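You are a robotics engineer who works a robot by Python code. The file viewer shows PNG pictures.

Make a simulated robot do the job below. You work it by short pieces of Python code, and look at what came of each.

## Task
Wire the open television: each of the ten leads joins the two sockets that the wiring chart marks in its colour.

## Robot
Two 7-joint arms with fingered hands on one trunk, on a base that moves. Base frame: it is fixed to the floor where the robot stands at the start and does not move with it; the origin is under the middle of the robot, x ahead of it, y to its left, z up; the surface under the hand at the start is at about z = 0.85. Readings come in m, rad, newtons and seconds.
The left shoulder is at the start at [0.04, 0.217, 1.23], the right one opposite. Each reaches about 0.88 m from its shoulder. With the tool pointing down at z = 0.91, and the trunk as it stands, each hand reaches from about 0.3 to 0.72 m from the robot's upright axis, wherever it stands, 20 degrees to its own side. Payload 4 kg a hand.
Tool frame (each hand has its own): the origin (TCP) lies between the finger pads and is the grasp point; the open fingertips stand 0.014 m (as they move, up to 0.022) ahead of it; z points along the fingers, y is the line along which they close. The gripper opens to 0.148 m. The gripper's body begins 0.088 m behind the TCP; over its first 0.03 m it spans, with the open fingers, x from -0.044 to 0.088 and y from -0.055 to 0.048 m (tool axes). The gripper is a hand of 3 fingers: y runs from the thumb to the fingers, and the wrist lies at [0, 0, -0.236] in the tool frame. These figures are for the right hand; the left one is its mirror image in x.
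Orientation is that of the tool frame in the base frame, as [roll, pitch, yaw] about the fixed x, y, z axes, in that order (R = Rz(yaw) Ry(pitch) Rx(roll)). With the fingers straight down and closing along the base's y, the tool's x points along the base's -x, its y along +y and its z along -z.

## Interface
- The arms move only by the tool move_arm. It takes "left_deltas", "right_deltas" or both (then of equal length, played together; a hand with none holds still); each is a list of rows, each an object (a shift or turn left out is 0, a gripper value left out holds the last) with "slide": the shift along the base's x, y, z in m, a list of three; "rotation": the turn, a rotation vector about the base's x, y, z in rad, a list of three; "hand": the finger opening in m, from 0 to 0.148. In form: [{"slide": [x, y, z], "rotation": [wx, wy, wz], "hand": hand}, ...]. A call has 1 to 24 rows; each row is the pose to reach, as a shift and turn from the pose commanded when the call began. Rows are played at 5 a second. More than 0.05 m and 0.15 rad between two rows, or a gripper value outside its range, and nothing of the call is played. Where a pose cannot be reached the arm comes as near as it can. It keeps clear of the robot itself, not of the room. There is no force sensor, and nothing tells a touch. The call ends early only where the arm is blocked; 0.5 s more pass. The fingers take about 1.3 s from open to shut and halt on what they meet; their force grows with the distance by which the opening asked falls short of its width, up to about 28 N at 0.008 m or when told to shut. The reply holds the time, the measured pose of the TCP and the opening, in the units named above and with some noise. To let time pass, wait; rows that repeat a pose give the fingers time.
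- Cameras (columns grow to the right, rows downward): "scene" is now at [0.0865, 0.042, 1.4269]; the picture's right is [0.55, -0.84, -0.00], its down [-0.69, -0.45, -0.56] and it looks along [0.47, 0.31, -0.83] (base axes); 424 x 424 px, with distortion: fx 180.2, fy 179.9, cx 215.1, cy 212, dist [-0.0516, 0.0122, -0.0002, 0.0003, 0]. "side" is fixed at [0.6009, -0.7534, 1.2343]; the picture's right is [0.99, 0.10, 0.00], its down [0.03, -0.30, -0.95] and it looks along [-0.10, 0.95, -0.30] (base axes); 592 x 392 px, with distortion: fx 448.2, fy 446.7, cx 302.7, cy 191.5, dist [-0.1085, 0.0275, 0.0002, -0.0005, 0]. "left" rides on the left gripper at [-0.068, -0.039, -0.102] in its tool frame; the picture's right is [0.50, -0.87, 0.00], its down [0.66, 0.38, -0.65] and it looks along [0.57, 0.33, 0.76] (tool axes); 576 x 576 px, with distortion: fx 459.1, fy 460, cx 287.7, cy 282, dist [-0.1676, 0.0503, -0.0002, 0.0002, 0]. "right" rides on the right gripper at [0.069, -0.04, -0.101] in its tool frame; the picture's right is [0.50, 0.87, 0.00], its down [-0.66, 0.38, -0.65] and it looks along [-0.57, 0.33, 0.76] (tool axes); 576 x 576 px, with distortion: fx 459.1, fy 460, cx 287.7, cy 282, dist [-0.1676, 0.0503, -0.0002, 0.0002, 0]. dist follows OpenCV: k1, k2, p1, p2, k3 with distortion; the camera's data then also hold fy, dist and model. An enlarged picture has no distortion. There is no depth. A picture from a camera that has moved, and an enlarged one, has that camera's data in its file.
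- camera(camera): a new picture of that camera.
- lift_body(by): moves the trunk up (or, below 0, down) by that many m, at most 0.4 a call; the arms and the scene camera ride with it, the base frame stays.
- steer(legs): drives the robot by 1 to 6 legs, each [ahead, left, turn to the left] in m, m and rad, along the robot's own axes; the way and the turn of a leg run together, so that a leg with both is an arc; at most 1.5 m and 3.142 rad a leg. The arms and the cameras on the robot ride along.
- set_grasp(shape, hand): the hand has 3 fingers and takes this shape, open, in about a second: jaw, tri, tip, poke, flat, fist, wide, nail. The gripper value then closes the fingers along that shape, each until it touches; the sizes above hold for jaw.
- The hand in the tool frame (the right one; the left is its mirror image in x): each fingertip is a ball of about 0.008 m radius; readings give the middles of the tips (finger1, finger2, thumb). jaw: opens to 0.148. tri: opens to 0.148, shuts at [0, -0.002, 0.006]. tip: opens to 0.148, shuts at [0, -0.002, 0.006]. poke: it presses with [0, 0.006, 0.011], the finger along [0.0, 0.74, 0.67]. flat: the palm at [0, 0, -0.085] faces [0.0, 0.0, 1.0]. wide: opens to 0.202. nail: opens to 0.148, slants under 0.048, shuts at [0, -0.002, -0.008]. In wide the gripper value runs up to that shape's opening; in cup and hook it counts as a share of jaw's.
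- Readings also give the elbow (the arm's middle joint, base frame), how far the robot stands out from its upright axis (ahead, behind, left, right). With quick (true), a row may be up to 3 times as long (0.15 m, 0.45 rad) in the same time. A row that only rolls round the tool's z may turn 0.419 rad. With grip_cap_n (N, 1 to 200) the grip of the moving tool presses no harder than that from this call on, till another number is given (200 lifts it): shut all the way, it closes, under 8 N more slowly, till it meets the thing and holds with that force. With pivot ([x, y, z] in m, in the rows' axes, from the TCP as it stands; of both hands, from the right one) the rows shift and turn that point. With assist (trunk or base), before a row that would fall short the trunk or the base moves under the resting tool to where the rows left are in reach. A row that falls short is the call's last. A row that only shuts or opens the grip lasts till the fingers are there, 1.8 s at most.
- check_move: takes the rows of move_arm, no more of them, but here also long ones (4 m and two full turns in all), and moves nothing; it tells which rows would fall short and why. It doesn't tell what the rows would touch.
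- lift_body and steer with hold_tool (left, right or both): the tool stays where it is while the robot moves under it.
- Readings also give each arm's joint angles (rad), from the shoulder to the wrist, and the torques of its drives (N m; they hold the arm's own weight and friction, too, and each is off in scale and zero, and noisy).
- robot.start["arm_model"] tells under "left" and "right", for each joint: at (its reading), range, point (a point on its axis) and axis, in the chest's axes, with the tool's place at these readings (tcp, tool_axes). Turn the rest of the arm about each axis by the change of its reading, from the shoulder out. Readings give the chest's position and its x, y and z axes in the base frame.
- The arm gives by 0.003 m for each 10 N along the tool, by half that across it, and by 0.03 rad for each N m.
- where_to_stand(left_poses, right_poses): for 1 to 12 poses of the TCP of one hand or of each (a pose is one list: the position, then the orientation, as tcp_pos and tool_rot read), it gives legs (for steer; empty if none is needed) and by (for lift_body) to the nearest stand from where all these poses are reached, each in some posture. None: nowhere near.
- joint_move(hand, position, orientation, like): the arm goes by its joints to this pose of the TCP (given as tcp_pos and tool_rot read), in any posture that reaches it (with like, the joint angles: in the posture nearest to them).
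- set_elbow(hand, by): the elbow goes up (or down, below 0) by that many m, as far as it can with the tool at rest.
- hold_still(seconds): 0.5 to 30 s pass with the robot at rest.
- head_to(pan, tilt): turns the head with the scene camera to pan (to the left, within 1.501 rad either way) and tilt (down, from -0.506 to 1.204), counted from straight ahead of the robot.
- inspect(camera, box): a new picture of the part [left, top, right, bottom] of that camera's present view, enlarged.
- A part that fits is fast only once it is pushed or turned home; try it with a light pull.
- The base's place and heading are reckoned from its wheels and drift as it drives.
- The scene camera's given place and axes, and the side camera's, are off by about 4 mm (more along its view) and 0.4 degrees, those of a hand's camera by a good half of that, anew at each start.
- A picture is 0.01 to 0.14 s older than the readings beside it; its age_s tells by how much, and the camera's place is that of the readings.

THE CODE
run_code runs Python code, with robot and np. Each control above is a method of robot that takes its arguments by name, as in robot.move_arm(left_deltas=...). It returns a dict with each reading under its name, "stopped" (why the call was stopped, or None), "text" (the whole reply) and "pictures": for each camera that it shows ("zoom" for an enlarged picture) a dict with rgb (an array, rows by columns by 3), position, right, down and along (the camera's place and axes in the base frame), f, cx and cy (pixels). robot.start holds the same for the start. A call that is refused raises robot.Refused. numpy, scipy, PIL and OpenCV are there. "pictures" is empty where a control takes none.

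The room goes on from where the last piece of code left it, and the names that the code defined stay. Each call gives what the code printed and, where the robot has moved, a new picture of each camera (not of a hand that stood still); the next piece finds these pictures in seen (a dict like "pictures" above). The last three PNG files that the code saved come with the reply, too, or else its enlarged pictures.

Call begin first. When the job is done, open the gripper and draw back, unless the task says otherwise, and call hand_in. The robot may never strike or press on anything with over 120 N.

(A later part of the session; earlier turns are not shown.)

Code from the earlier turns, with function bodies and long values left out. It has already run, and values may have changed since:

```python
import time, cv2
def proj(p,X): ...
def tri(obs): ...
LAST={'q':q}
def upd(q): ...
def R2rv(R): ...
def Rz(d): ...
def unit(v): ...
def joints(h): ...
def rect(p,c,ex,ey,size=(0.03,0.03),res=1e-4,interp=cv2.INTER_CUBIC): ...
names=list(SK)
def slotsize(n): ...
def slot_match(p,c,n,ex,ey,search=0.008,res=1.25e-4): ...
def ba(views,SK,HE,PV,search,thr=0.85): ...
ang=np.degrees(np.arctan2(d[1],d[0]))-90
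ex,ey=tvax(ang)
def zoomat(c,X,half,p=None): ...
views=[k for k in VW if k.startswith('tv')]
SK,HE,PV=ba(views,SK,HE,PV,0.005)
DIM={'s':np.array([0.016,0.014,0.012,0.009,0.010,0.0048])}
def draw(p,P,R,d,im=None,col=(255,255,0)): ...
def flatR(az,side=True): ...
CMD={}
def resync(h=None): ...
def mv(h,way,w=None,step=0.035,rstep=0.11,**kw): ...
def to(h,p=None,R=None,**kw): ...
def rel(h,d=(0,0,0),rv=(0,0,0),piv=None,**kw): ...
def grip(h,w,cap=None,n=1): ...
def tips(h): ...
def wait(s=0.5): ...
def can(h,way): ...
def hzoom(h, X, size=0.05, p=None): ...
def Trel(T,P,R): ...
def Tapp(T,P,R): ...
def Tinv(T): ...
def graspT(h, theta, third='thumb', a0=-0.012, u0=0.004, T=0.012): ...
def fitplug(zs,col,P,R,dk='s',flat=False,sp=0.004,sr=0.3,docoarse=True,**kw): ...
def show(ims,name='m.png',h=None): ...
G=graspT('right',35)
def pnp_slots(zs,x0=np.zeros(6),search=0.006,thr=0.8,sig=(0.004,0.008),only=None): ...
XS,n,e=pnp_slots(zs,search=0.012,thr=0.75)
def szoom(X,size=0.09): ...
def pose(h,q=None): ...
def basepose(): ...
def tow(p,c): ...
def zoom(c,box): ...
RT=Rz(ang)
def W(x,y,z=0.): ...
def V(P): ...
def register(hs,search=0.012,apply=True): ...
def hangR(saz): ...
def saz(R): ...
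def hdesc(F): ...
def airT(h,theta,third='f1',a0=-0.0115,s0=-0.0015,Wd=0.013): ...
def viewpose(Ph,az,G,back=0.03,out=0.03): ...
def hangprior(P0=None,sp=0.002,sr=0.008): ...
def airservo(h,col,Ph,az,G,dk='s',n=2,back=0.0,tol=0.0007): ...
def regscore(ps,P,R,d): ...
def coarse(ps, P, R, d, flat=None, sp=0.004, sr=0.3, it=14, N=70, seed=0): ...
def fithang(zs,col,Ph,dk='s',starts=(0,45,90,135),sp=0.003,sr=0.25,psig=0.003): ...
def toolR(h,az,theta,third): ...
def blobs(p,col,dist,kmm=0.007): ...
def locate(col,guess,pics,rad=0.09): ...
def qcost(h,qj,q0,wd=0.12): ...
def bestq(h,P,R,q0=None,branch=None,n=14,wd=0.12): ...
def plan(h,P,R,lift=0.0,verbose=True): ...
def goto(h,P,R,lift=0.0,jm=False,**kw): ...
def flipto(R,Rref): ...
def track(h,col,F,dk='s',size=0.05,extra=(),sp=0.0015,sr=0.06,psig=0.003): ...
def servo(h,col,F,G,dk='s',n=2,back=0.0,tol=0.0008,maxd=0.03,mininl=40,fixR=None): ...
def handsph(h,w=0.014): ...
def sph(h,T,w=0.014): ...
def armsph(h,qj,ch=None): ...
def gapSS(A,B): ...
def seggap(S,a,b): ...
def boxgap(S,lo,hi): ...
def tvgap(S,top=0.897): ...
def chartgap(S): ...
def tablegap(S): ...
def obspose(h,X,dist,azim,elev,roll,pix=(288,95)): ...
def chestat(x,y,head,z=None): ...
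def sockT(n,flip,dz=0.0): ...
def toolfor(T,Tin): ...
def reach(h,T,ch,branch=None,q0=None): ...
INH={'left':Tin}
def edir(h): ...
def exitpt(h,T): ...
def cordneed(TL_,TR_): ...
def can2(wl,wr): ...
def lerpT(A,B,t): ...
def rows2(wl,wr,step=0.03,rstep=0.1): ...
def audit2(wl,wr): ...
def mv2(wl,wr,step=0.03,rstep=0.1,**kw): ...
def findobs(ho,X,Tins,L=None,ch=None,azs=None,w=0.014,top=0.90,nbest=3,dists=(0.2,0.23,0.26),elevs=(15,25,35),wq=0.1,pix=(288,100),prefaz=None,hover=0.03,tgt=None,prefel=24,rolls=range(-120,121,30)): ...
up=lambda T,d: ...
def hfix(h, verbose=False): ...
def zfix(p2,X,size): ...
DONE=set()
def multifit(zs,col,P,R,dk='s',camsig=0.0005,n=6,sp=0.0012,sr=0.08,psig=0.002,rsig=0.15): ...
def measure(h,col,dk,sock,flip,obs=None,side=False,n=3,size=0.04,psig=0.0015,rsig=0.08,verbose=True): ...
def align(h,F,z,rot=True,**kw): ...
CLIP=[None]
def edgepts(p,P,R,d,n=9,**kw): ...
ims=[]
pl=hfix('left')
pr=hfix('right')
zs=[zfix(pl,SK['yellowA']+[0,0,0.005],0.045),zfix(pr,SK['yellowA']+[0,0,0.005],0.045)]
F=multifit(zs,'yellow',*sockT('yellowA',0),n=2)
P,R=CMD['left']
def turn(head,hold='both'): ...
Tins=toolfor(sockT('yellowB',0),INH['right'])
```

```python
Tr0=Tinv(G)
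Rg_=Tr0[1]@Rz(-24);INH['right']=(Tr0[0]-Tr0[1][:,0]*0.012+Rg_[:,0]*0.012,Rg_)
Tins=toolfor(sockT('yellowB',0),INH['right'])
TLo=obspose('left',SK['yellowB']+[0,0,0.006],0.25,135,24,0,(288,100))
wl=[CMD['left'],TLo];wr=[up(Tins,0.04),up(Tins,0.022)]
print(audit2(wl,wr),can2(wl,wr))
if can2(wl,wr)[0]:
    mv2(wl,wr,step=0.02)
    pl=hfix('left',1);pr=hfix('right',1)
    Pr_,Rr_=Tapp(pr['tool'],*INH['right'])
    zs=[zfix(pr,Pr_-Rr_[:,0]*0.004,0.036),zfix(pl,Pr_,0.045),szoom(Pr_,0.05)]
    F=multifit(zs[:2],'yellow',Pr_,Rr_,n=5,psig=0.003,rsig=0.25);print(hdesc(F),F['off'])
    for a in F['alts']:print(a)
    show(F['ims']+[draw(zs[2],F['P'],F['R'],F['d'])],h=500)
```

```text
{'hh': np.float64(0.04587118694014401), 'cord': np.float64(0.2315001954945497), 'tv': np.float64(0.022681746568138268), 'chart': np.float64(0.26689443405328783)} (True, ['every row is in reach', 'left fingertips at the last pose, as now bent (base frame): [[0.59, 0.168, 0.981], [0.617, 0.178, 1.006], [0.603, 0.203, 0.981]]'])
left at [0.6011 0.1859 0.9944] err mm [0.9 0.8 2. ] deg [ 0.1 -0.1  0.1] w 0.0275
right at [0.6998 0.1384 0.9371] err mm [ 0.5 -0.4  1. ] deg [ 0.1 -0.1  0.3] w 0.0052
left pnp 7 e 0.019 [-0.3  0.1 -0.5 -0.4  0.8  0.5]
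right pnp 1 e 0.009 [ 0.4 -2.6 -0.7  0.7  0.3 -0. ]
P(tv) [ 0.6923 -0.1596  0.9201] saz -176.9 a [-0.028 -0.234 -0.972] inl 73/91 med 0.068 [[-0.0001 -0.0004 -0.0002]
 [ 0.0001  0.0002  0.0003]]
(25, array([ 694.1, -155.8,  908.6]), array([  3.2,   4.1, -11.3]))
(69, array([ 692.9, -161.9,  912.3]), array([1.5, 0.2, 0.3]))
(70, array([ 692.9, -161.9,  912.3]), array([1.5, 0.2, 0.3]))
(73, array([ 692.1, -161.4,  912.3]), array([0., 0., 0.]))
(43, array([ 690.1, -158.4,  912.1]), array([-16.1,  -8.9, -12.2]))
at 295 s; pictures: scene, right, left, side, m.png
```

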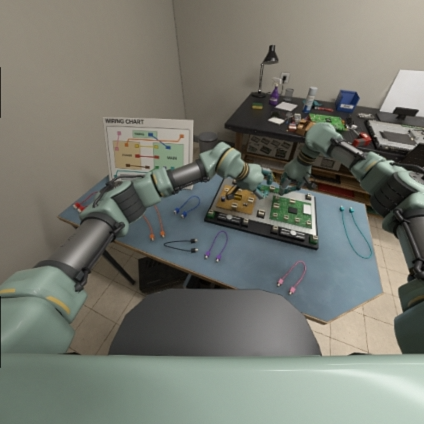

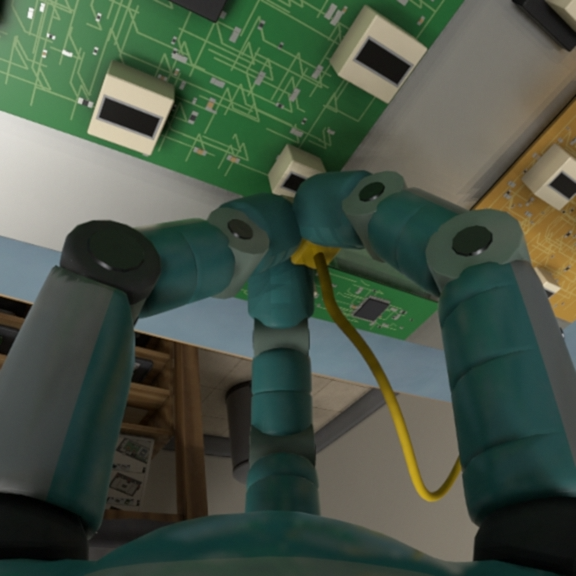

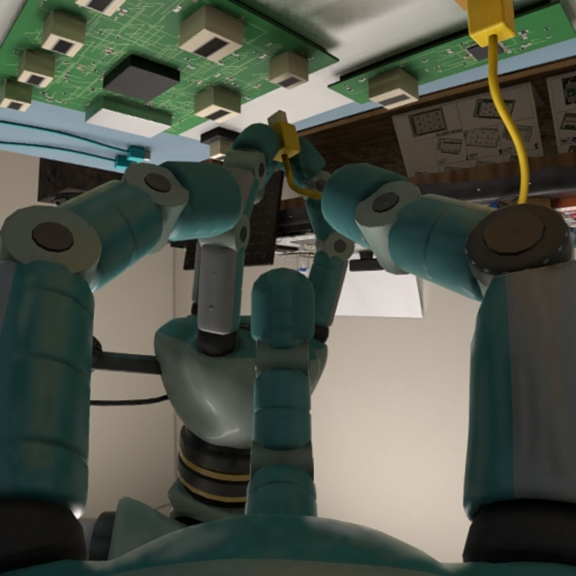

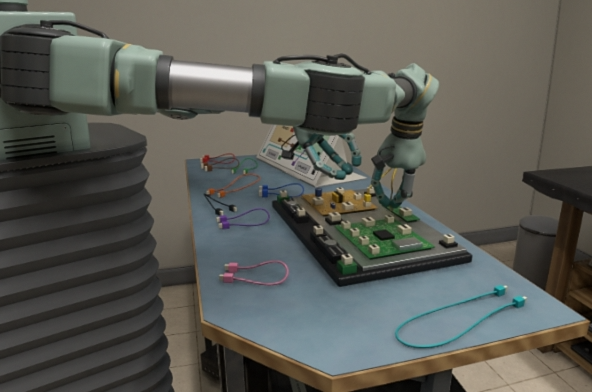

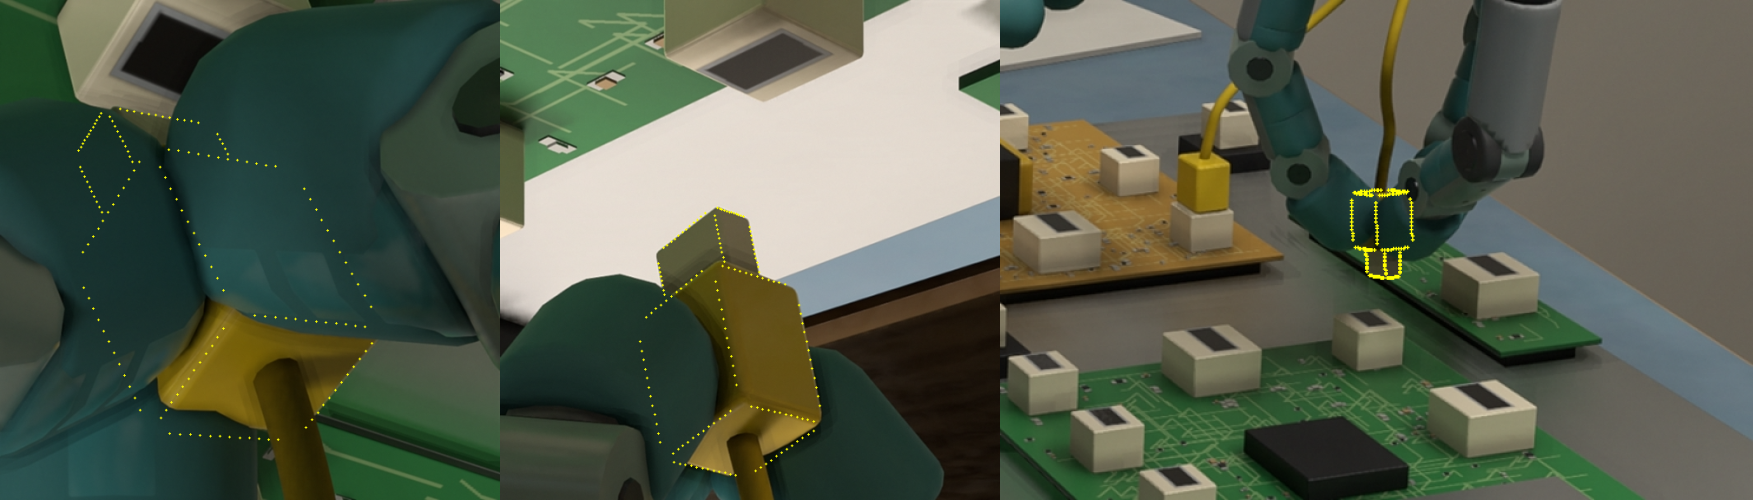

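```python
ims=[]
for n in('blueB','redB','yellowB','redA'):
    mx,uv,X=slot_match(pr['raw'],SK[n],n,ex,ey,0.004);print(n,mx,(X-SK[n])*1000)
    z=zfix(pr,SK[n],0.04)
    im=rect(z,SK[n],ex,ey,(0.03,0.03),0.03/400).copy()
    sw,sh_=slotsize(n);k=400/0.03
    cv2.rectangle(im,(int(200-sw/2*k),int(200-sh_/2*k)),(int(200+sw/2*k),int(200+sh_/2*k)),(255,0,0),1);ims.append(im)
show(ims)
```

```text
blueB 0.7844923138618469 [1.8973 1.5593 0.    ]
redB 0.9517500996589661 [1.75   2.1794 0.    ]
yellowB 0.544562041759491 [1.6364 2.1273 0.    ]
redA 0 [2.6832 1.6452 0.    ]
at 295 s; pictures: m.png
```

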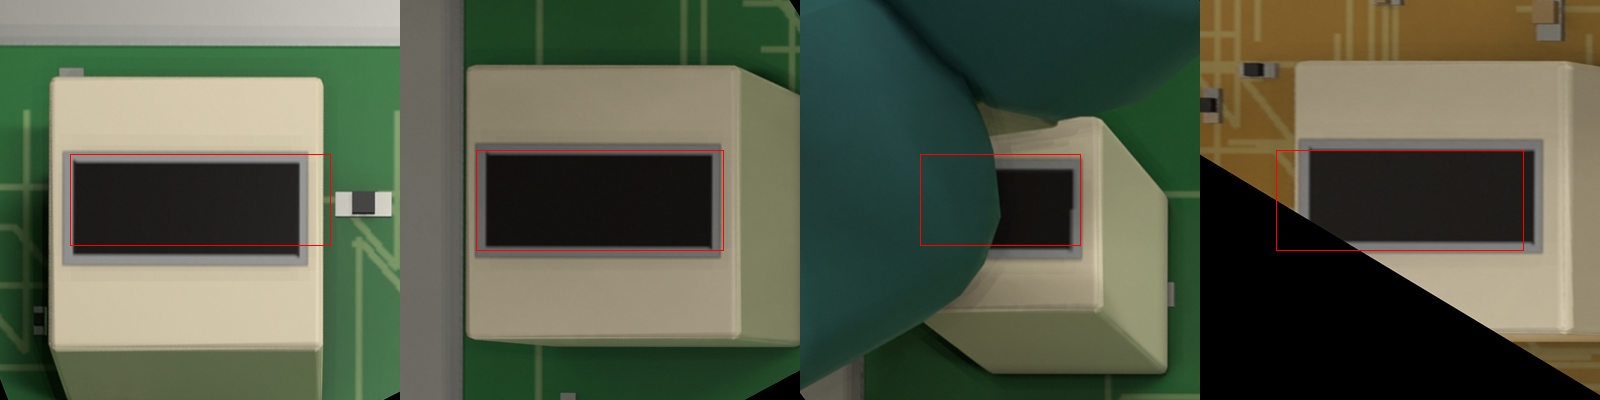

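```python
def slotsize(n): return (0.0177,0.0078) if n[:-1] in('red','brown','blue') else (0.0113,0.0067)
def slot_match(p,c,n,ex,ey,search=0.008,res=1.25e-4):
    sw,sh=slotsize(n);bw,bh=sw+0.0025,sh+0.0056
    nx,ny=int(bw/res)//2*2+1,int(bh/res)//2*2+1
    gx,gy=np.meshgrid((np.arange(nx)-(nx-1)/2)*res,(np.arange(ny)-(ny-1)/2)*res)
    T=1.0-((abs(gx)<sw/2)&(abs(gy)<sh/2));T=cv2.GaussianBlur(T.astype('f4'),(0,0),0.0004/res)
    m=int(search/res)
    im=rect(p,c,ex,ey,((nx+2*m)*res,(ny+2*m)*res),res).astype('f4')
    g=im[...,0]*1.6-im[...,2]*0.6
    cc=cv2.matchTemplate(g,T,cv2.TM_CCOEFF_NORMED)
    _,mx,_,loc=cv2.minMaxLoc(cc)
    X=c+(loc[0]-m)*res*ex+(loc[1]-m)*res*ey
    if im[loc[1]:loc[1]+ny,loc[0]:loc[0]+nx].sum(2).min()==0 and (im.sum(2)==0).mean()>0.05: mx=0
    if min(loc)==0 or max(loc)==2*m:mx=0
    return mx,proj(p,X),X
SK0=dict(SK)
SK,HE,PV=ba(views,SK,HE,PV,0.002)
print(HE);print(np.array([(SK[n]-SK0[n])*1000 for n in names]).round(2).T)
pl=hfix('left',1);pr=hfix('right',1)
INH['right']=Trel(pr['tool'],F['P'],F['R'])
F=measure('right','yellow','s','yellowB',0,obs=True,side=True,n=4,psig=0.002);print(F['off'],F['alts']);show(F['ims'],h=500)
```

```text
330 rms px 0.10903233855328072 med 0.047659010659970136
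{'left': array([ 0.0009,  0.0021, -0.0008, -0.0023,  0.003 , -0.0027]), 'right': array([ 0.0009,  0.0049,  0.0004, -0.0009,  0.0009,  0.0011])}
[[ 0.03 -0.08  0.02 -0.13 -0.12 -0.2  -0.09 -0.27 -0.44 -0.32 -0.44 -0.47 -0.25 -0.12 -0.19 -0.17 -0.23 -0.22 -0.2  -0.52]
 [ 0.35  0.1   0.4   0.29  0.2   0.18  0.17  0.25  0.23  0.7   0.54  0.66  0.05  0.03  0.16  0.16  0.15  0.15  0.11  0.12]
 [ 0.61  0.52  0.47  0.53  0.48  0.45  0.2   0.41  0.52  0.33  0.54  0.3   0.13  0.42 -0.05  0.1   0.18  0.12 -0.06  0.25]]
left pnp 7 e 0.017 [-0.1  0.2 -0.5 -0.5  1.4  0.7]
right pnp 2 e 0.011 [ 0.7 -1.6 -2.4  0.7  0.4  0.1]
tip-slot [-0.8 -8.5 15.6] rot [14.2 -1.   0.5] inl 106/146 pnp [2, 7] slip [-0.1 -0.8  0.6] [3.9 0.5 0.7]
[[-0.0008  0.0001 -0.    ]
 [ 0.0001 -0.      0.0006]
 [ 0.0001 -0.0001 -0.0003]] [(102, array([ 692.4, -161.1,  912.3]), array([-0.6,  0.5, -0. ])), (104, array([ 692.2, -161.2,  912.3]), array([-0.8, -0. , -0.1])), (102, array([ 692.4, -161.1,  912.2]), array([-0.5,  0.6,  0.1])), (106, array([ 692.2, -161.2,  912.3]), array([0., 0., 0.]))]
at 295 s; pictures: m.png
```

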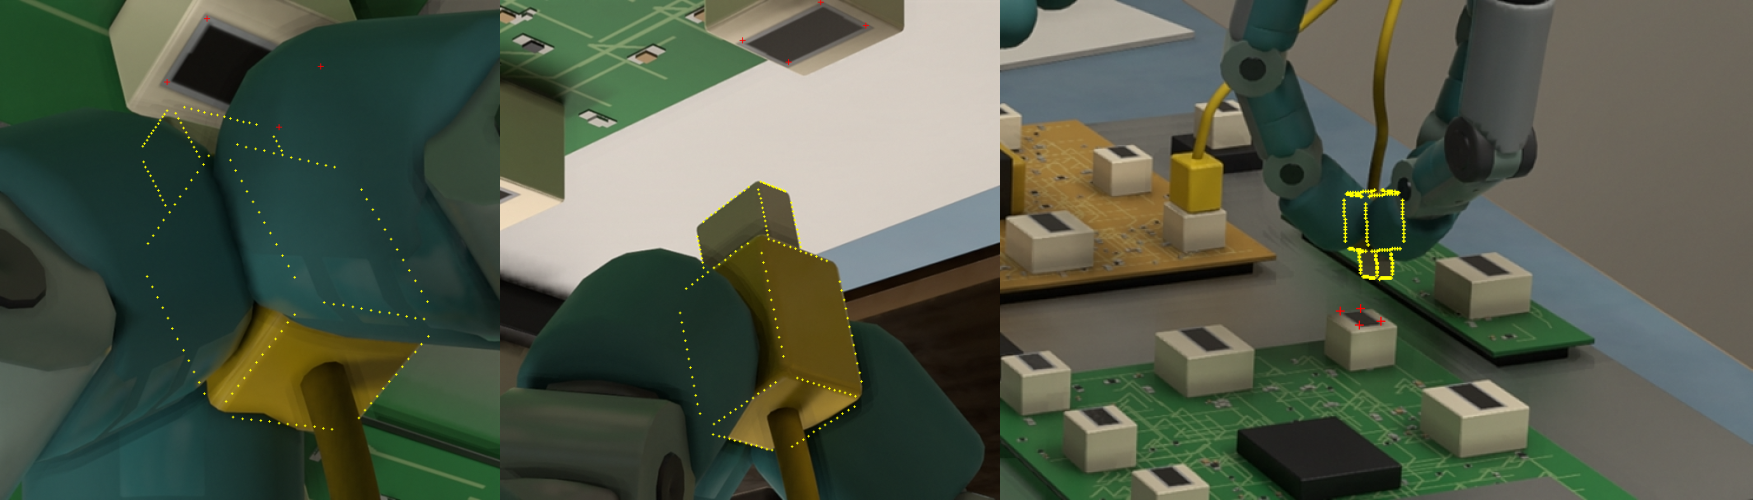

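```python
XS,_,_=pnp_slots([dict(z_) for z_ in [tow(robot.inspect(camera='side',box=[265,170,405,262])['pictures']['zoom'],'side'),tow(robot.inspect(camera='side',box=[320,195,470,294])['pictures']['zoom'],'side')]],x0=XS,search=0.004,thr=0.75,only=[n for n in names if n not in DONE]);print(XS)
def hover(h,col,dk,sock,flip,F,obs=True,side=False,tol=0.00045):
    INH[h]=F['Ti'];align(h,F,0.005,step=0.004)
    F=measure(h,col,dk,sock,flip,obs,side,n=2);INH[h]=F['Ti']
    for i in range(4):
        if F['inl']<25 or np.linalg.norm(F['e'][:2])>0.005:print('bad');F['ok']=False;return F
        align(h,F,0.0013,rot=np.linalg.norm(F['rv'])>0.04)
        F=measure(h,col,dk,sock,flip,obs,side,n=1)
        if np.linalg.norm(F['e'][:2])<tol:break
    INH[h]=F['Ti'];F['ok']=np.linalg.norm(F['e'][:2])<0.0008
    return F
F=hover('right','yellow','s','yellowB',0,F,side=True);show(F['ims'],h=500);print(joints('right'))
```

```text
[ 0.0008 -0.003  -0.0016 -0.0022 -0.0021  0.0015]
tip-slot [1.  0.2 4.7] rot [1.9 2.  1.2] inl 109/157 pnp [3, 7] slip [-0.1  0.2 -0.7] [1.  2.2 1.9]
tip-slot [-0.9 -0.6  1.7] rot [-1.1 -1.  -0.1] inl 104/149 pnp [4, 6] slip [-0.  -0.1 -0.1] [-0.1 -0.9 -0.9]
tip-slot [0.5 0.  1.5] rot [-0.3 -0.3 -0.5] inl 106/158 pnp [4, 7] slip [ 0.1 -0.1 -0. ] [-0.5 -0.3 -0.1]
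tip-slot [0.6 0.2 1.7] rot [-0.5 -0.3 -0.4] inl 96/154 pnp [4, 7] slip [ 0.1 -0.2 -0.1] [-0.3 -0.3 -0.3]
tip-slot [-0.2 -0.8  0.9] rot [-0.8 -1.  -0.1] inl 108/161 pnp [4, 6] slip [ 0.1 -0.1 -0.1] [-0.1 -1.  -0.6]
[ 1.297  0.658 -1.25   0.918  2.213 -1.599 -0.632]
at 299 s; pictures: scene, right, side, m.png
```

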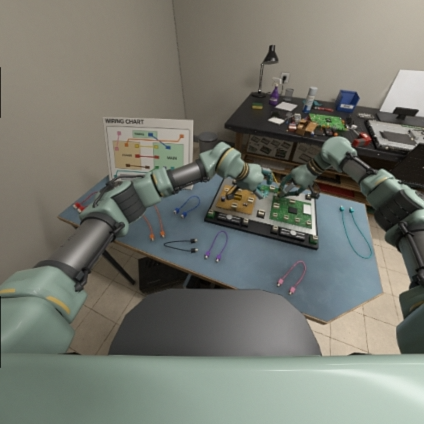

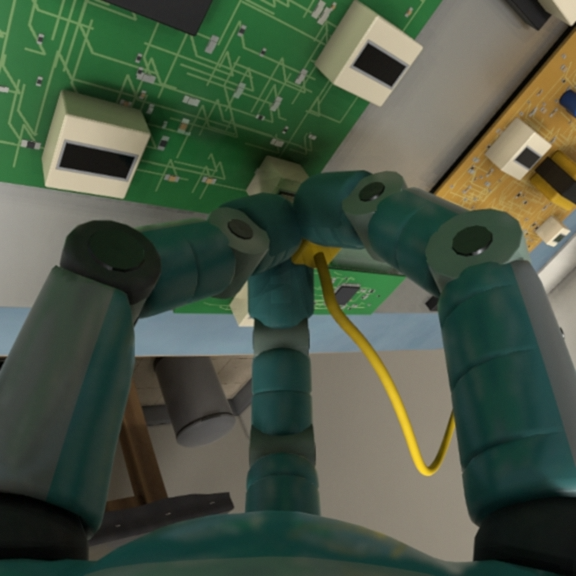

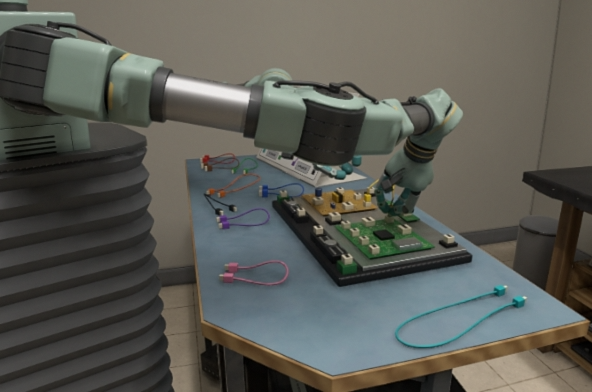

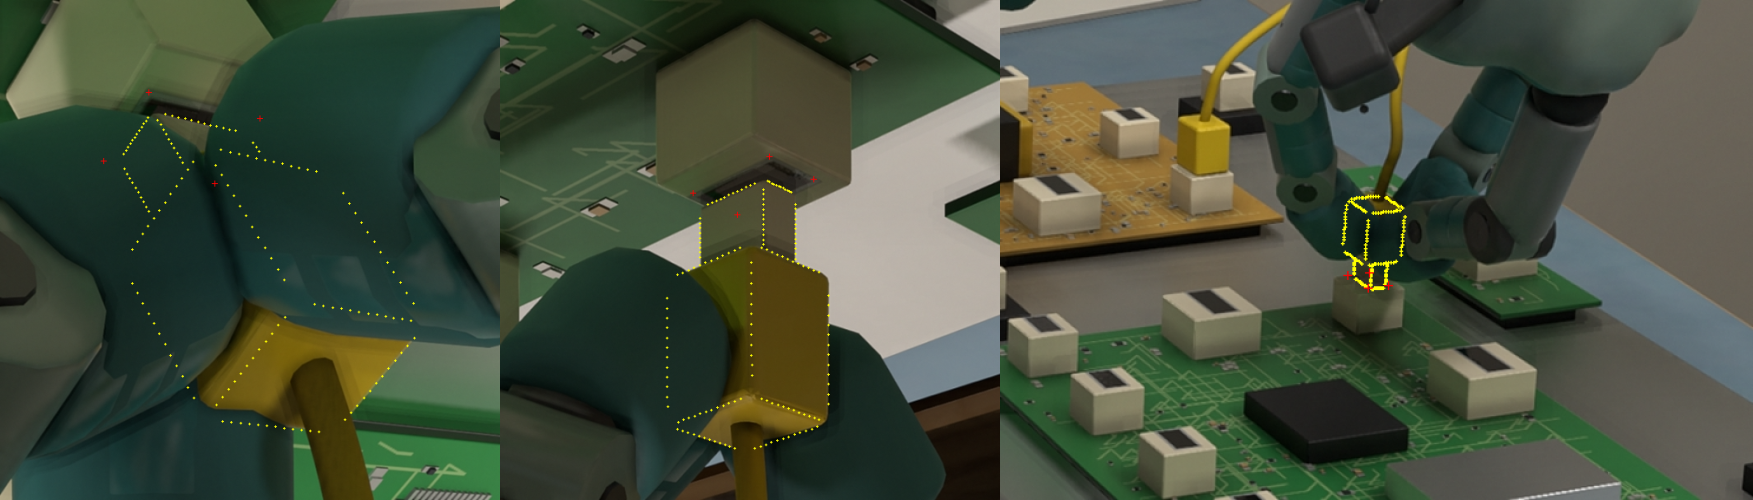

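```python
def push(h,col,dk,sock,flip,F,obs=True,side=False,maxpush=0.021):
    CLIP[0]=SK[sock][2];z0=F['tool'][0][2]-F['e'][2];tot=0;ims=[];dep=DIM[dk][3];F['ok']=False
    d=np.array([-F['e'][0]*0.8,-F['e'][1]*0.8,-F['e'][2]-0.003])
    for i in range(9):
        rel(h,d,step=0.0012,verbose=False);tot-=d[2]
        F=measure(h,col,dk,sock,flip,obs,side,n=1,psig=0.002,rsig=0.05);ims.append(F['ims'][1 if obs else 0])
        td=z0-F['tool'][0][2];slip=np.linalg.norm(F['Ti'][0]-INH[h][0]);rot=np.degrees(np.linalg.norm(R2rv(INH[h][1].T@F['Ti'][1])))
        print('   pushed %.1f tool depth %.1f lag %.1f'%(tot*1000,td*1000,(F['tool'][0][2]-CMD[h][0][2])*1000),LAST['q'][h+'_joint torques'][:2])
        F['ok']=False;F['hist']=ims
        if slip>0.0035 or rot>12:print('slip');break
        if -F['e'][2]>dep-0.0006 and td>dep-0.001:F['ok']=True;break
        if tot>maxpush:break
        d=np.array([0,0,-0.0025])
    if F['ok']:
        rel(h,[0,0,-0.0015],step=0.001,verbose=False)
    CLIP[0]=None;return F
F=push('right','yellow','s','yellowB',0,F);show(F['hist'][-4:],h=400)
```

```text
tip-slot [-0.1  0.6 -1.1] rot [-1.5 -0.9 -2.3] inl 60/83 pnp [4, 6] slip [-0.3  0.   0.5] [-2.3  0.  -0.7]
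   pushed 3.9 tool depth 1.5 lag 2.0 [14.74, 1.22]
tip-slot [-1.9  2.7 -2.1] rot [-8.6 -3.5 -4.8] inl 53/72 pnp [4, 6] slip [-0.4 -1.7  0.9] [-4.8 -2.7 -7.7]
   pushed 6.4 tool depth 2.6 lag 3.4 [13.68, 1.6]
tip-slot [-1.9  2.7 -2.8] rot [-10.5  -4.2  -5. ] inl 53/76 pnp [4, 5] slip [-0.9 -2.1  1. ] [-5.  -3.4 -9.5]
   pushed 8.9 tool depth 3.8 lag 4.7 [11.07, -0.06]
right at [0.7004 0.1403 0.9134] err mm [ 1.7 -1.   6.2] deg [ 0.3  0.2 -0.2] w 0.0053
tip-slot [-1.9  2.5 -4.8] rot [-8.7 -4.6 -6.2] inl 48/62 pnp [4, 5] slip [-0.7 -1.8  1. ] [-6.2 -3.7 -7.7]
   pushed 11.4 tool depth 5.4 lag 5.6 [11.65, 0.05]
tip-slot [-1.2  2.2 -8.3] rot [-7.5 -2.6 -3.3] inl 40/57 pnp [3, 5] slip [-0.9 -1.3  0.6] [-3.3 -1.7 -6.4]
   pushed 13.9 tool depth 9.2 lag 4.3 [12.11, 1.28]
at 304 s; pictures: scene, right, side, m.png
```

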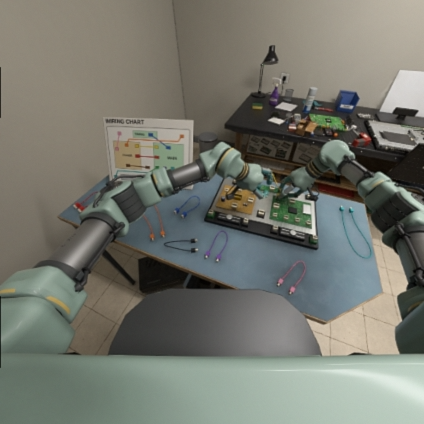

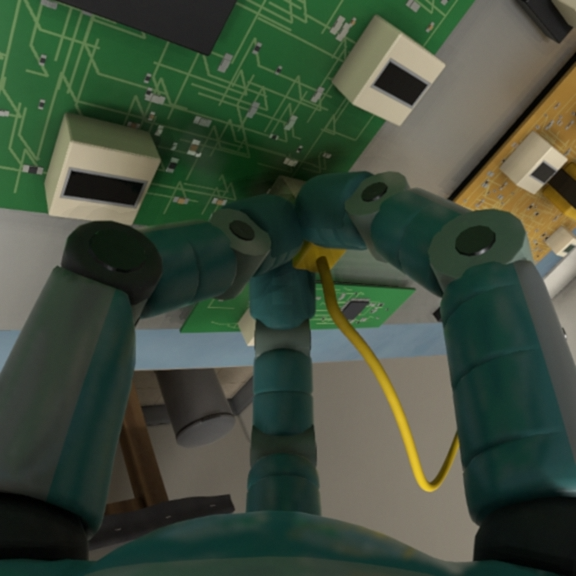

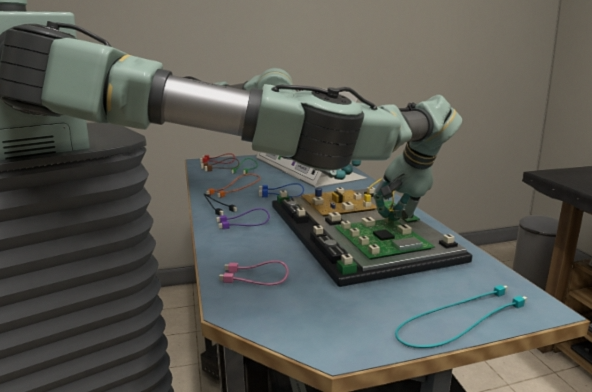

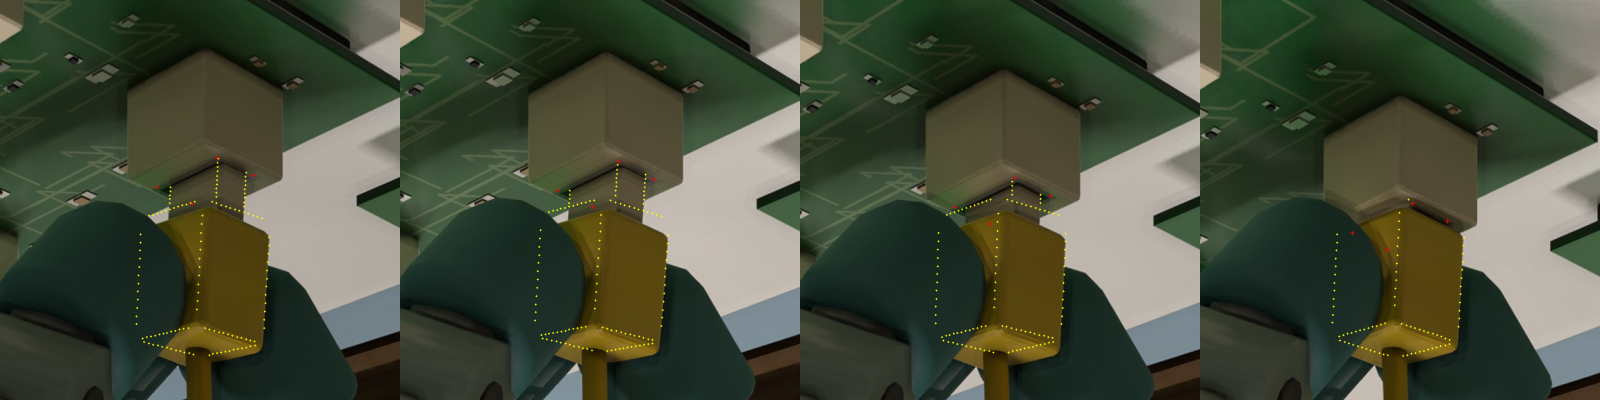

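```python
def release(h,w=0.028,ease=0.004,out=0.04,upz=0.05):
    rel(h,[0,0,ease],step=0.002,verbose=False)
    grip(h,w);wait(0.5)
    P,R=CMD[h];e=R@edir(h);e[2]=0;e=unit(e)
    mv(h,[(P+e*0.003+[0,0,0.018],R),(P+e*0.025+[0,0,0.033],R),(P+e*out+[0,0,upz],R)],step=0.012,verbose=False)
def seat(sock,hs,dk='s',side=False):
    col=sock[:-1];CLIP[0]=SK[sock][2];zs=[]
    for h in hs:zs.append(zfix(hfix(h),SK[sock]+[0,0,0.004],0.045))
    if side:zs.append(szoom(SK[sock],0.05))
    F=multifit(zs,col,*sockT(sock,0),dk,n=2,psig=0.001,rsig=0.05);CLIP[0]=None
    print('seat',sock,(RT.T@(F['P']-SK[sock])*1000).round(1),'a',(RT.T@F['R'][:,0]).round(3),'inl %d/%d'%(F['inl'],F['n']));return [z['rgb'] for z in zs]
release('right');DONE.add('yellowB')
show(seat('yellowB',['left'],side=True),h=500)
```

```text
seat yellowB [ 0.1 -0.1  0. ] a [ 0.003  0.048 -0.999] inl 79/122
at 309 s; pictures: scene, right, side, m.png
```

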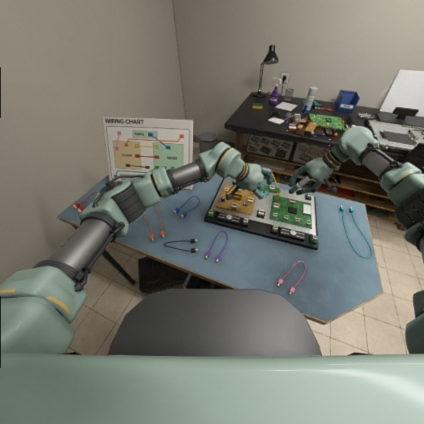

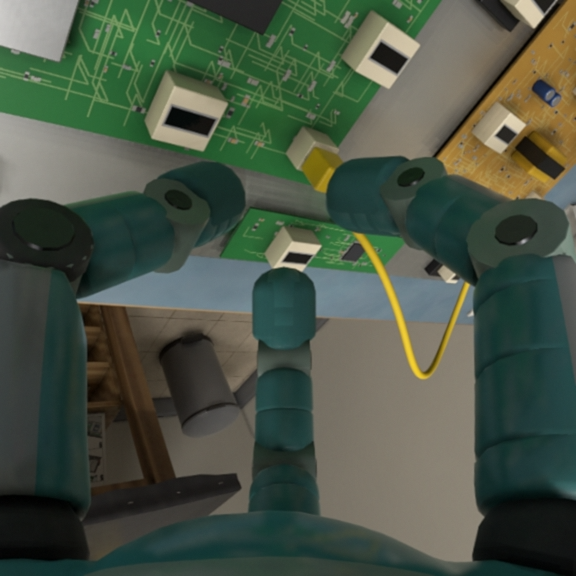

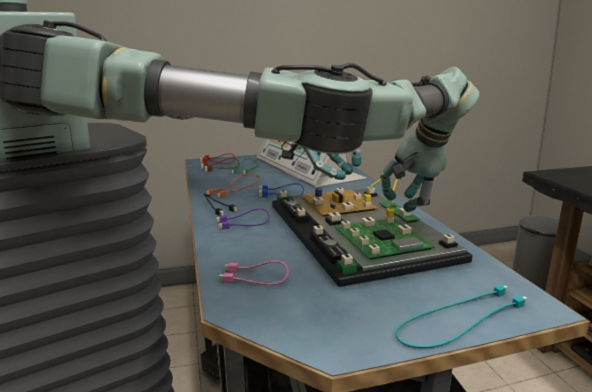

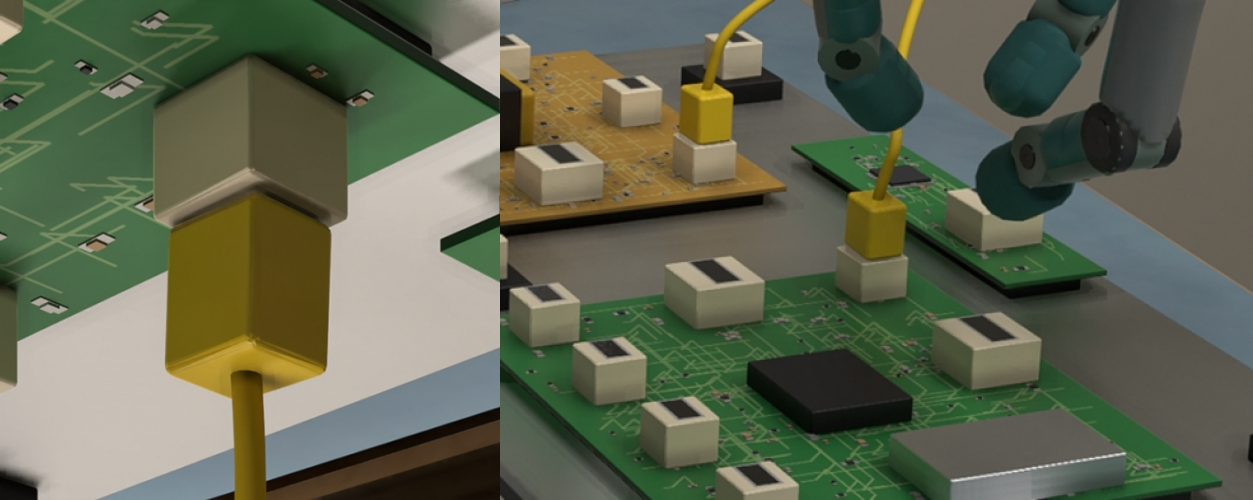

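```python
THIRD={'left':'f1','right':'f1'}
PARK={'left':(W(0.42,0.14,1.10),toolR('left',130,20,'f1')),'right':(W(0.42,-0.34,1.10),toolR('right',230,20,'f1'))}
mv2([up(CMD['left'],W(-0.05,0.05,0.08))],[up(CMD['right'],W(-0.03,-0.05,0.09))])
turn(0,hold='both')
for h in('left','right'):goto(h,*PARK[h])
register(['left','right'],search=0.008)
Pb=W(0.505,0.198,0.86)
zs=[]
for az,D in((165,0.09),(95,0.09)):
    goto('left',Pb+[0,0,D]+W(0,0.02,0),toolR('left',az,0 if az==165 else 15,'f1'))
    zs.append(hzoom('left',Pb+W(0.005,0.02,0),0.085))
show([z['rgb'] for z in zs]);print(joints('left'),joints('right'))
```

```text
left at [0.5298 0.2092 1.0752] err mm [-4.3 -0.6  2.4] deg [ 0.1 -0.   0.1] w 0.0275
right at [0.71   0.0458 1.049 ] err mm [ 0.4 -1.6  1.6] deg [-0.   0.2 -0.1] w 0.0295
base [-0.0084 -0.0999  0.    ] -0.4 None {'left': array([ 0.2, -0.7, -1.2]), 'right': array([ 1.2, -0.3,  1.2])}
left at [0.3225 0.3024 1.1008] err mm [-0.8 -0.1  0.8] deg [ 0.   0.  -0.3] w 0.0275
right at [ 0.5226 -0.138   1.1002] err mm [-1.  -4.3  0.2] deg [-0.2  0.  -0.1] w 0.0295
left 7 e 0.037 shift [ 0.9 -2.7  1.1] rot [0.07 0.02 0.03]
right 8 e 0.012 shift [ 0.9 -1.6 -1.1] rot [-0.12  0.08 -0.13]
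left at [0.3691 0.4097 0.9493] err mm [ 1.2  0.8 -0.7] deg [ 0.  -0.2 -0.1] w 0.0275
left at [0.3696 0.4058 0.9496] err mm [ 1.7 -3.1 -0.4] deg [-0.1  0.1  0.1] w 0.0275
[ 1.513  1.011 -1.628  1.618 -1.857  1.545 -0.311] [ 1.419  1.066 -0.998  2.194  2.34  -1.998 -1.182]
at 327 s; pictures: scene, right, left, side, m.png
```

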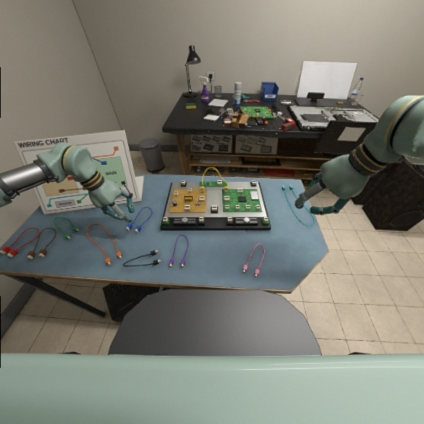

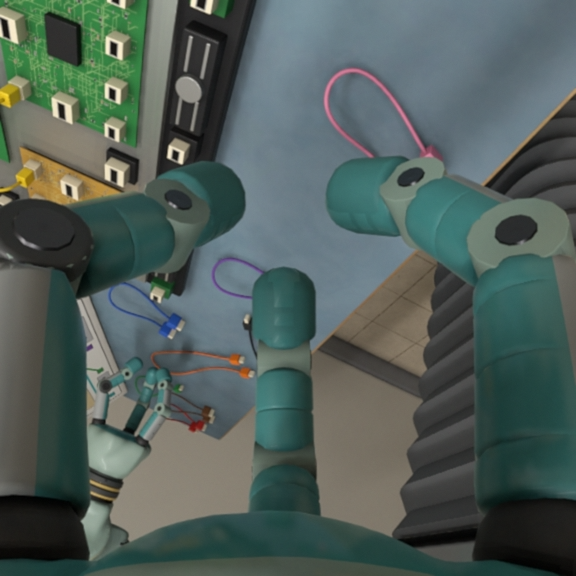

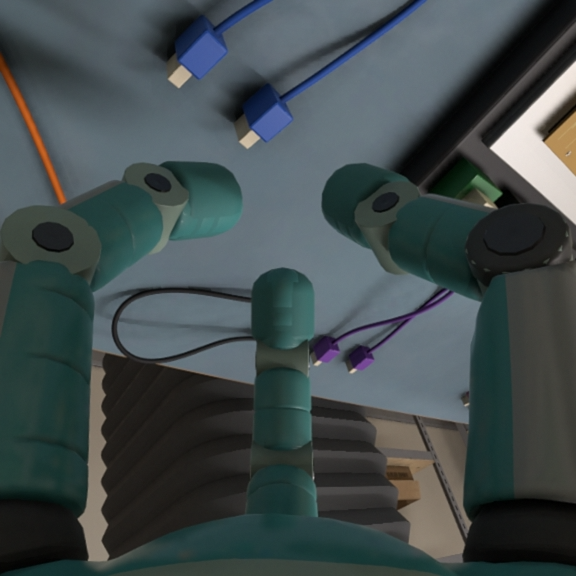

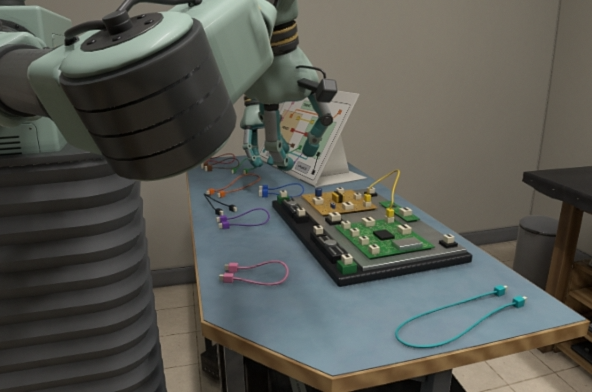

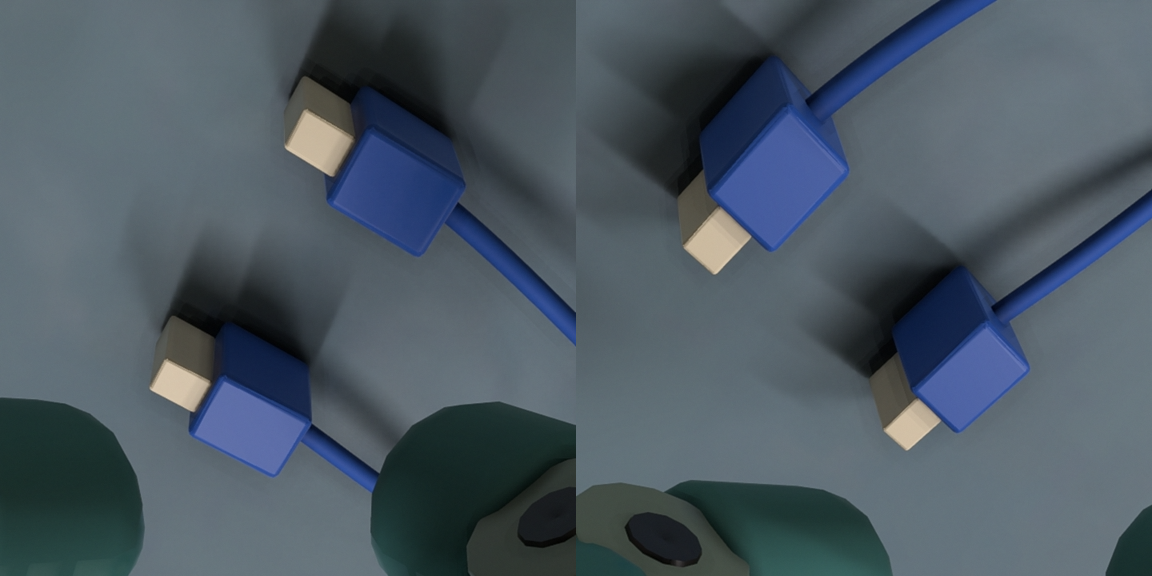

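```python
DIM['l']=np.array([0.016,0.019,0.012,0.008,0.016,0.006])
ims=[z['rgb'].copy() for z in zs];FB=[]
for u0,u1 in(((245,410),(960-576,360)),((395,175),(775-576,160))):
    C=tri([(zs[0],u0),(zs[1],u1)])[0];C[2]=0.86
    a=Rz(ang+165)@np.array([1.,0,0])
    F=fitplug(zs,'blue',C+a*0.008,flatR(ang+165),'l',flat=True,fitdim=True);print(hdesc(F),V(F['R'][:,0]),F['d']*1000);FB.append(F)
    for k in(0,1):draw(zs[k],F['P']+F['off'][k],F['R'],F['d'],ims[k])
show(ims,h=450)
```

```text
P(tv) [0.5002 0.2016 0.8606] saz 75.8 a [-0.969  0.246 -0.01 ] inl 198/255 med 0.060 [-0.9693  0.2458 -0.0095] [15.7131 19.582  11.4623  7.8077 15.873   5.7693]
P(tv) [0.5104 0.2399 0.8605] saz 75.5 a [-0.968  0.251 -0.003] inl 194/250 med 0.060 [-0.968   0.251  -0.0026] [15.8033 20.5687 11.5802  7.8418 16.0326  5.817 ]
at 327 s; pictures: m.png
```

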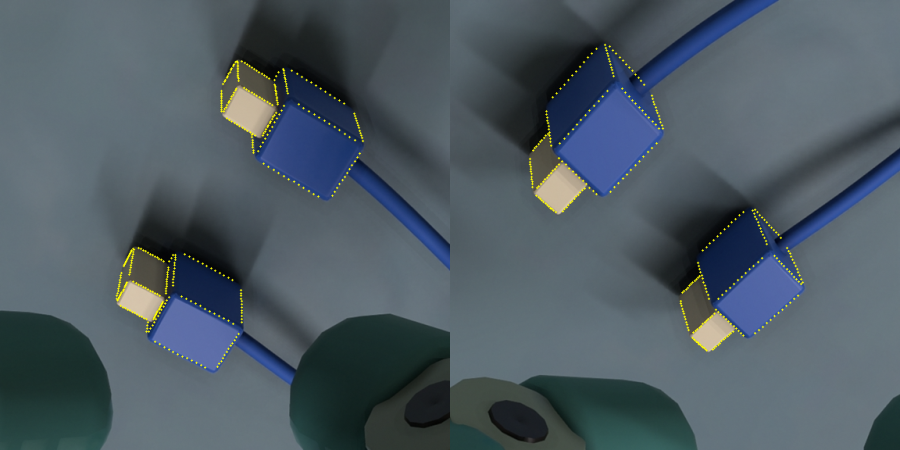

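```python
DIM['l']=np.array([0.016,0.0195,0.0118,0.008,0.016,0.006])
ZT=0.8502
def flatten(R):
    a=R[:,0];az=np.degrees(np.arctan2(a[1],a[0]));return flatR(az)
def flatF(F,dk):
    return dict(P=np.r_[F['P'][:2],ZT+DIM[dk][1]/2],R=flatten(F['R']))
def pickflat(h,col,dk,F,theta,third='f1',a0=None,u0=None,w=0.027,cap=8,start=0.05):
    a0=(-0.0075 if theta>70 else -0.0115) if a0 is None else a0;u0=(0.003 if dk=='l' else 0.0038) if u0 is None else u0
    G=graspT(h,theta,third,a0,u0);THIRD[h]=third;F=flatF(F,dk)
    Pg,Rg=Tapp((F['P'],F['R']),*G)
    if abs(LAST['q'][h+'_width']-w)>0.003:grip(h,w);wait(1)
    if not goto(h,Pg-Rg[:,2]*start+[0,0,0.02 if theta<60 else 0],Rg,lift=0.01):return None
    ok,t=can(h,[(Pg,Rg)])
    if not ok:print(t);return None
    to(h,Pg-Rg[:,2]*0.026+[0,0,0.002],Rg,step=0.015,verbose=False)
    z0=F['P'][2]
    for back in(0.012,0.0,0.0,None):
        z=hzoom(h,F['P']-F['R'][:,0]*0.005,0.05);P0=F['P']
        pr=lambda P,R:np.r_[(P[2]-z0)/0.0008*2,(P[:2]-P0[:2])/0.003,R[:2,1]/0.02]
        c=[fitplug([z],col,F['P'],F['R'],dk,flat=True,sp=0.002,sr=0.08,prior=pr,camsig=1e-5,docoarse=dc) for dc in(True,False)]
        F=max(c,key=lambda f:f['inl']);F['R']=flatten(F['R'])
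        Pg,Rg=Tapp((F['P'],F['R']),*G);d=Pg-Rg[:,2]*(back or 0)-z['tool'][0];rv=R2rv(Rg@z['tool'][1].T)
        print(hdesc(F),'d',(V(d)*1000).round(1),'rv',np.degrees(rv).round(1))
        if F['inl']<35 or np.linalg.norm(d)>0.03:F['ok']=False;return F
        if back is None or(back==0 and np.linalg.norm(d)<0.001):break
        rel(h,d,rv,step=0.006,verbose=False)
    F['ok']=np.linalg.norm(d)<0.002
    if F['ok']:
        grip(h,0.0,cap=cap);wait(1.0);print(tips(h).ravel())
        INH[h]=Tinv(G);rel(h,[0,0,0.025],step=0.008,verbose=False)
        F['ims'].append(hzoom(h,Tapp(pose(h),*INH[h])[0],0.06)['rgb'])
    return F
F=pickflat('left','blue','l',FB[0],90)
show(F['ims']+[szoom(pose('left')[0],0.1)['rgb']],h=420)
```

```text
left at [0.3724 0.3907 0.9186] err mm [ 2.6 -1.3 -0.4] deg [ 0.  -0.1  0. ] w 0.0275
P(tv) [0.501  0.2006 0.8596] saz 75.7 a [-0.969  0.247  0.   ] inl 92/110 med 0.062 d [ -0.7   1.8 -15. ] rv [-0.1  0.1 -0. ]
P(tv) [0.5004 0.2001 0.86  ] saz 76.1 a [-0.971  0.24   0.   ] inl 88/110 med 0.071 d [  1.4  -0.4 -14.5] rv [-0.   0.1  0.4]
P(tv) [0.4994 0.2    0.8597] saz 75.2 a [-0.967  0.256  0.   ] inl 101/125 med 0.079 d [ 0.  -0.3  0.4] rv [ 0.1 -0.5 -1.1]
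[-0.0087  0.0045  0.0036  0.0098  0.0071  0.0069  0.0003 -0.0122  0.0061]
at 337 s; pictures: scene, left, side, m.png
```

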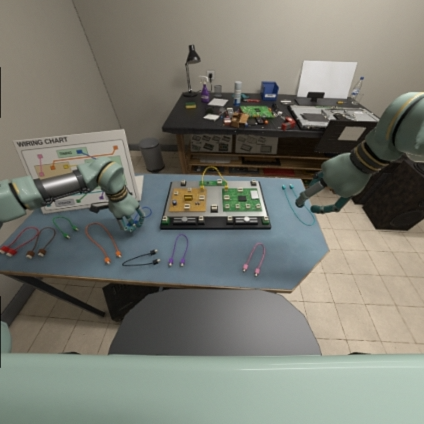

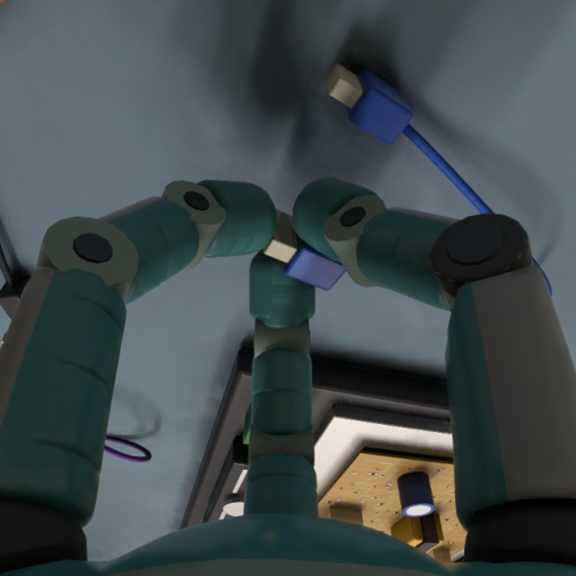

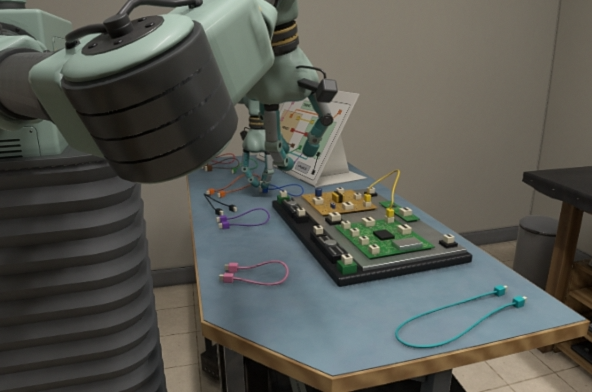

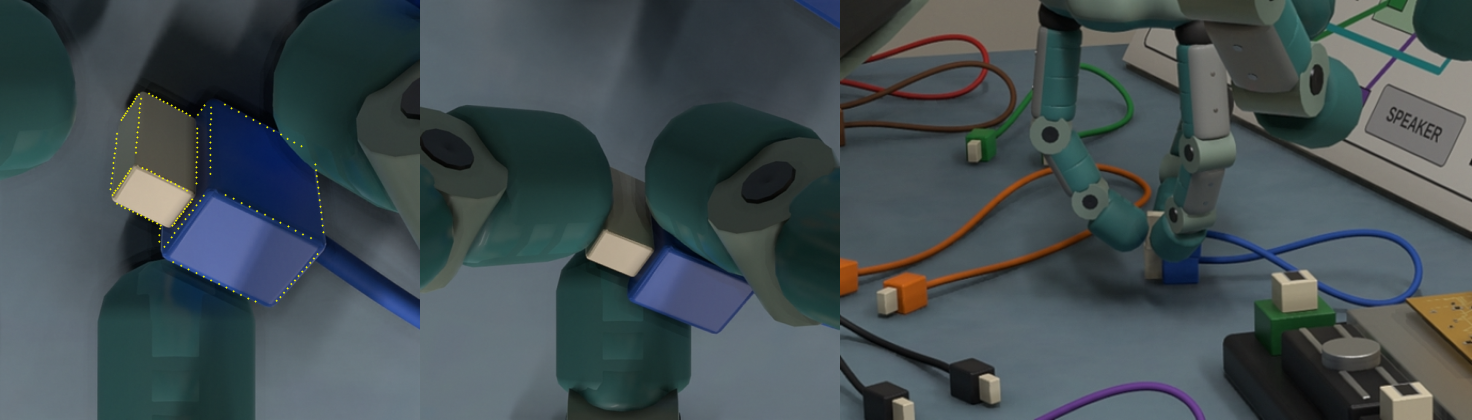

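```python
def holdR(h,azb,pitch): return toolR(h,azb+180,-(90-pitch),THIRD[h])
def findhanging(col,dk,g,rad=0.1):
    z3=zoomat('scene',g,50);zs=szoom(g,0.24)
    C=locate(col,g,[z3,zs],rad)
    if C is None:
        show([z3['rgb'],zs['rgb']]);print('not found');return None
    zz=[szoom(C,0.05),zoomat('scene',C,36)]
    F=fithang(zz,col,C-[0,0,0.008],dk);print(hdesc(F));return F
to('left',CMD['left'][0]+W(-0.02,0,0.10),None,step=0.02,verbose=False)
to('left',CMD['left'][0]+W(-0.02,0,0.19),None,step=0.03,verbose=False)
goto('right',W(0.42,-0.40,1.08),toolR('right',250,28,'f1'))
q=upd(robot.set_elbow(hand='right',by=0.08));print(joints('right'),V(q['right_elbow']))
goto('left',W(0.45,-0.11,1.21),holdR('left',80,45));wait(2);print(joints('left'))
F=findhanging('blue','l',W(0.45,-0.10,1.0))
if F:show(F['ims'])
```

```text
right at [ 0.5493 -0.1913  1.0792] err mm [ 0.6 -3.1 -0.8] deg [ 0.   0.2 -0. ] w 0.0295
[ 1.857  1.312 -1.698  2.019  2.377 -1.482 -2.208] [ 0.1489 -0.6617  1.2547]
left at [0.458  0.0866 1.2117] err mm [ 3.2 -1.3  1.7] deg [ 0.  -0.1  0. ] w 0.0108
[ 1.309  0.257 -0.534  1.703 -2.258  2.292  3.028]
P(tv) [ 0.4526 -0.0716  0.9678] saz 81.9 a [ 0.025  0.021 -0.999] inl 92/218 med 0.181
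at 352 s; pictures: scene, right, left, side, m.png
```

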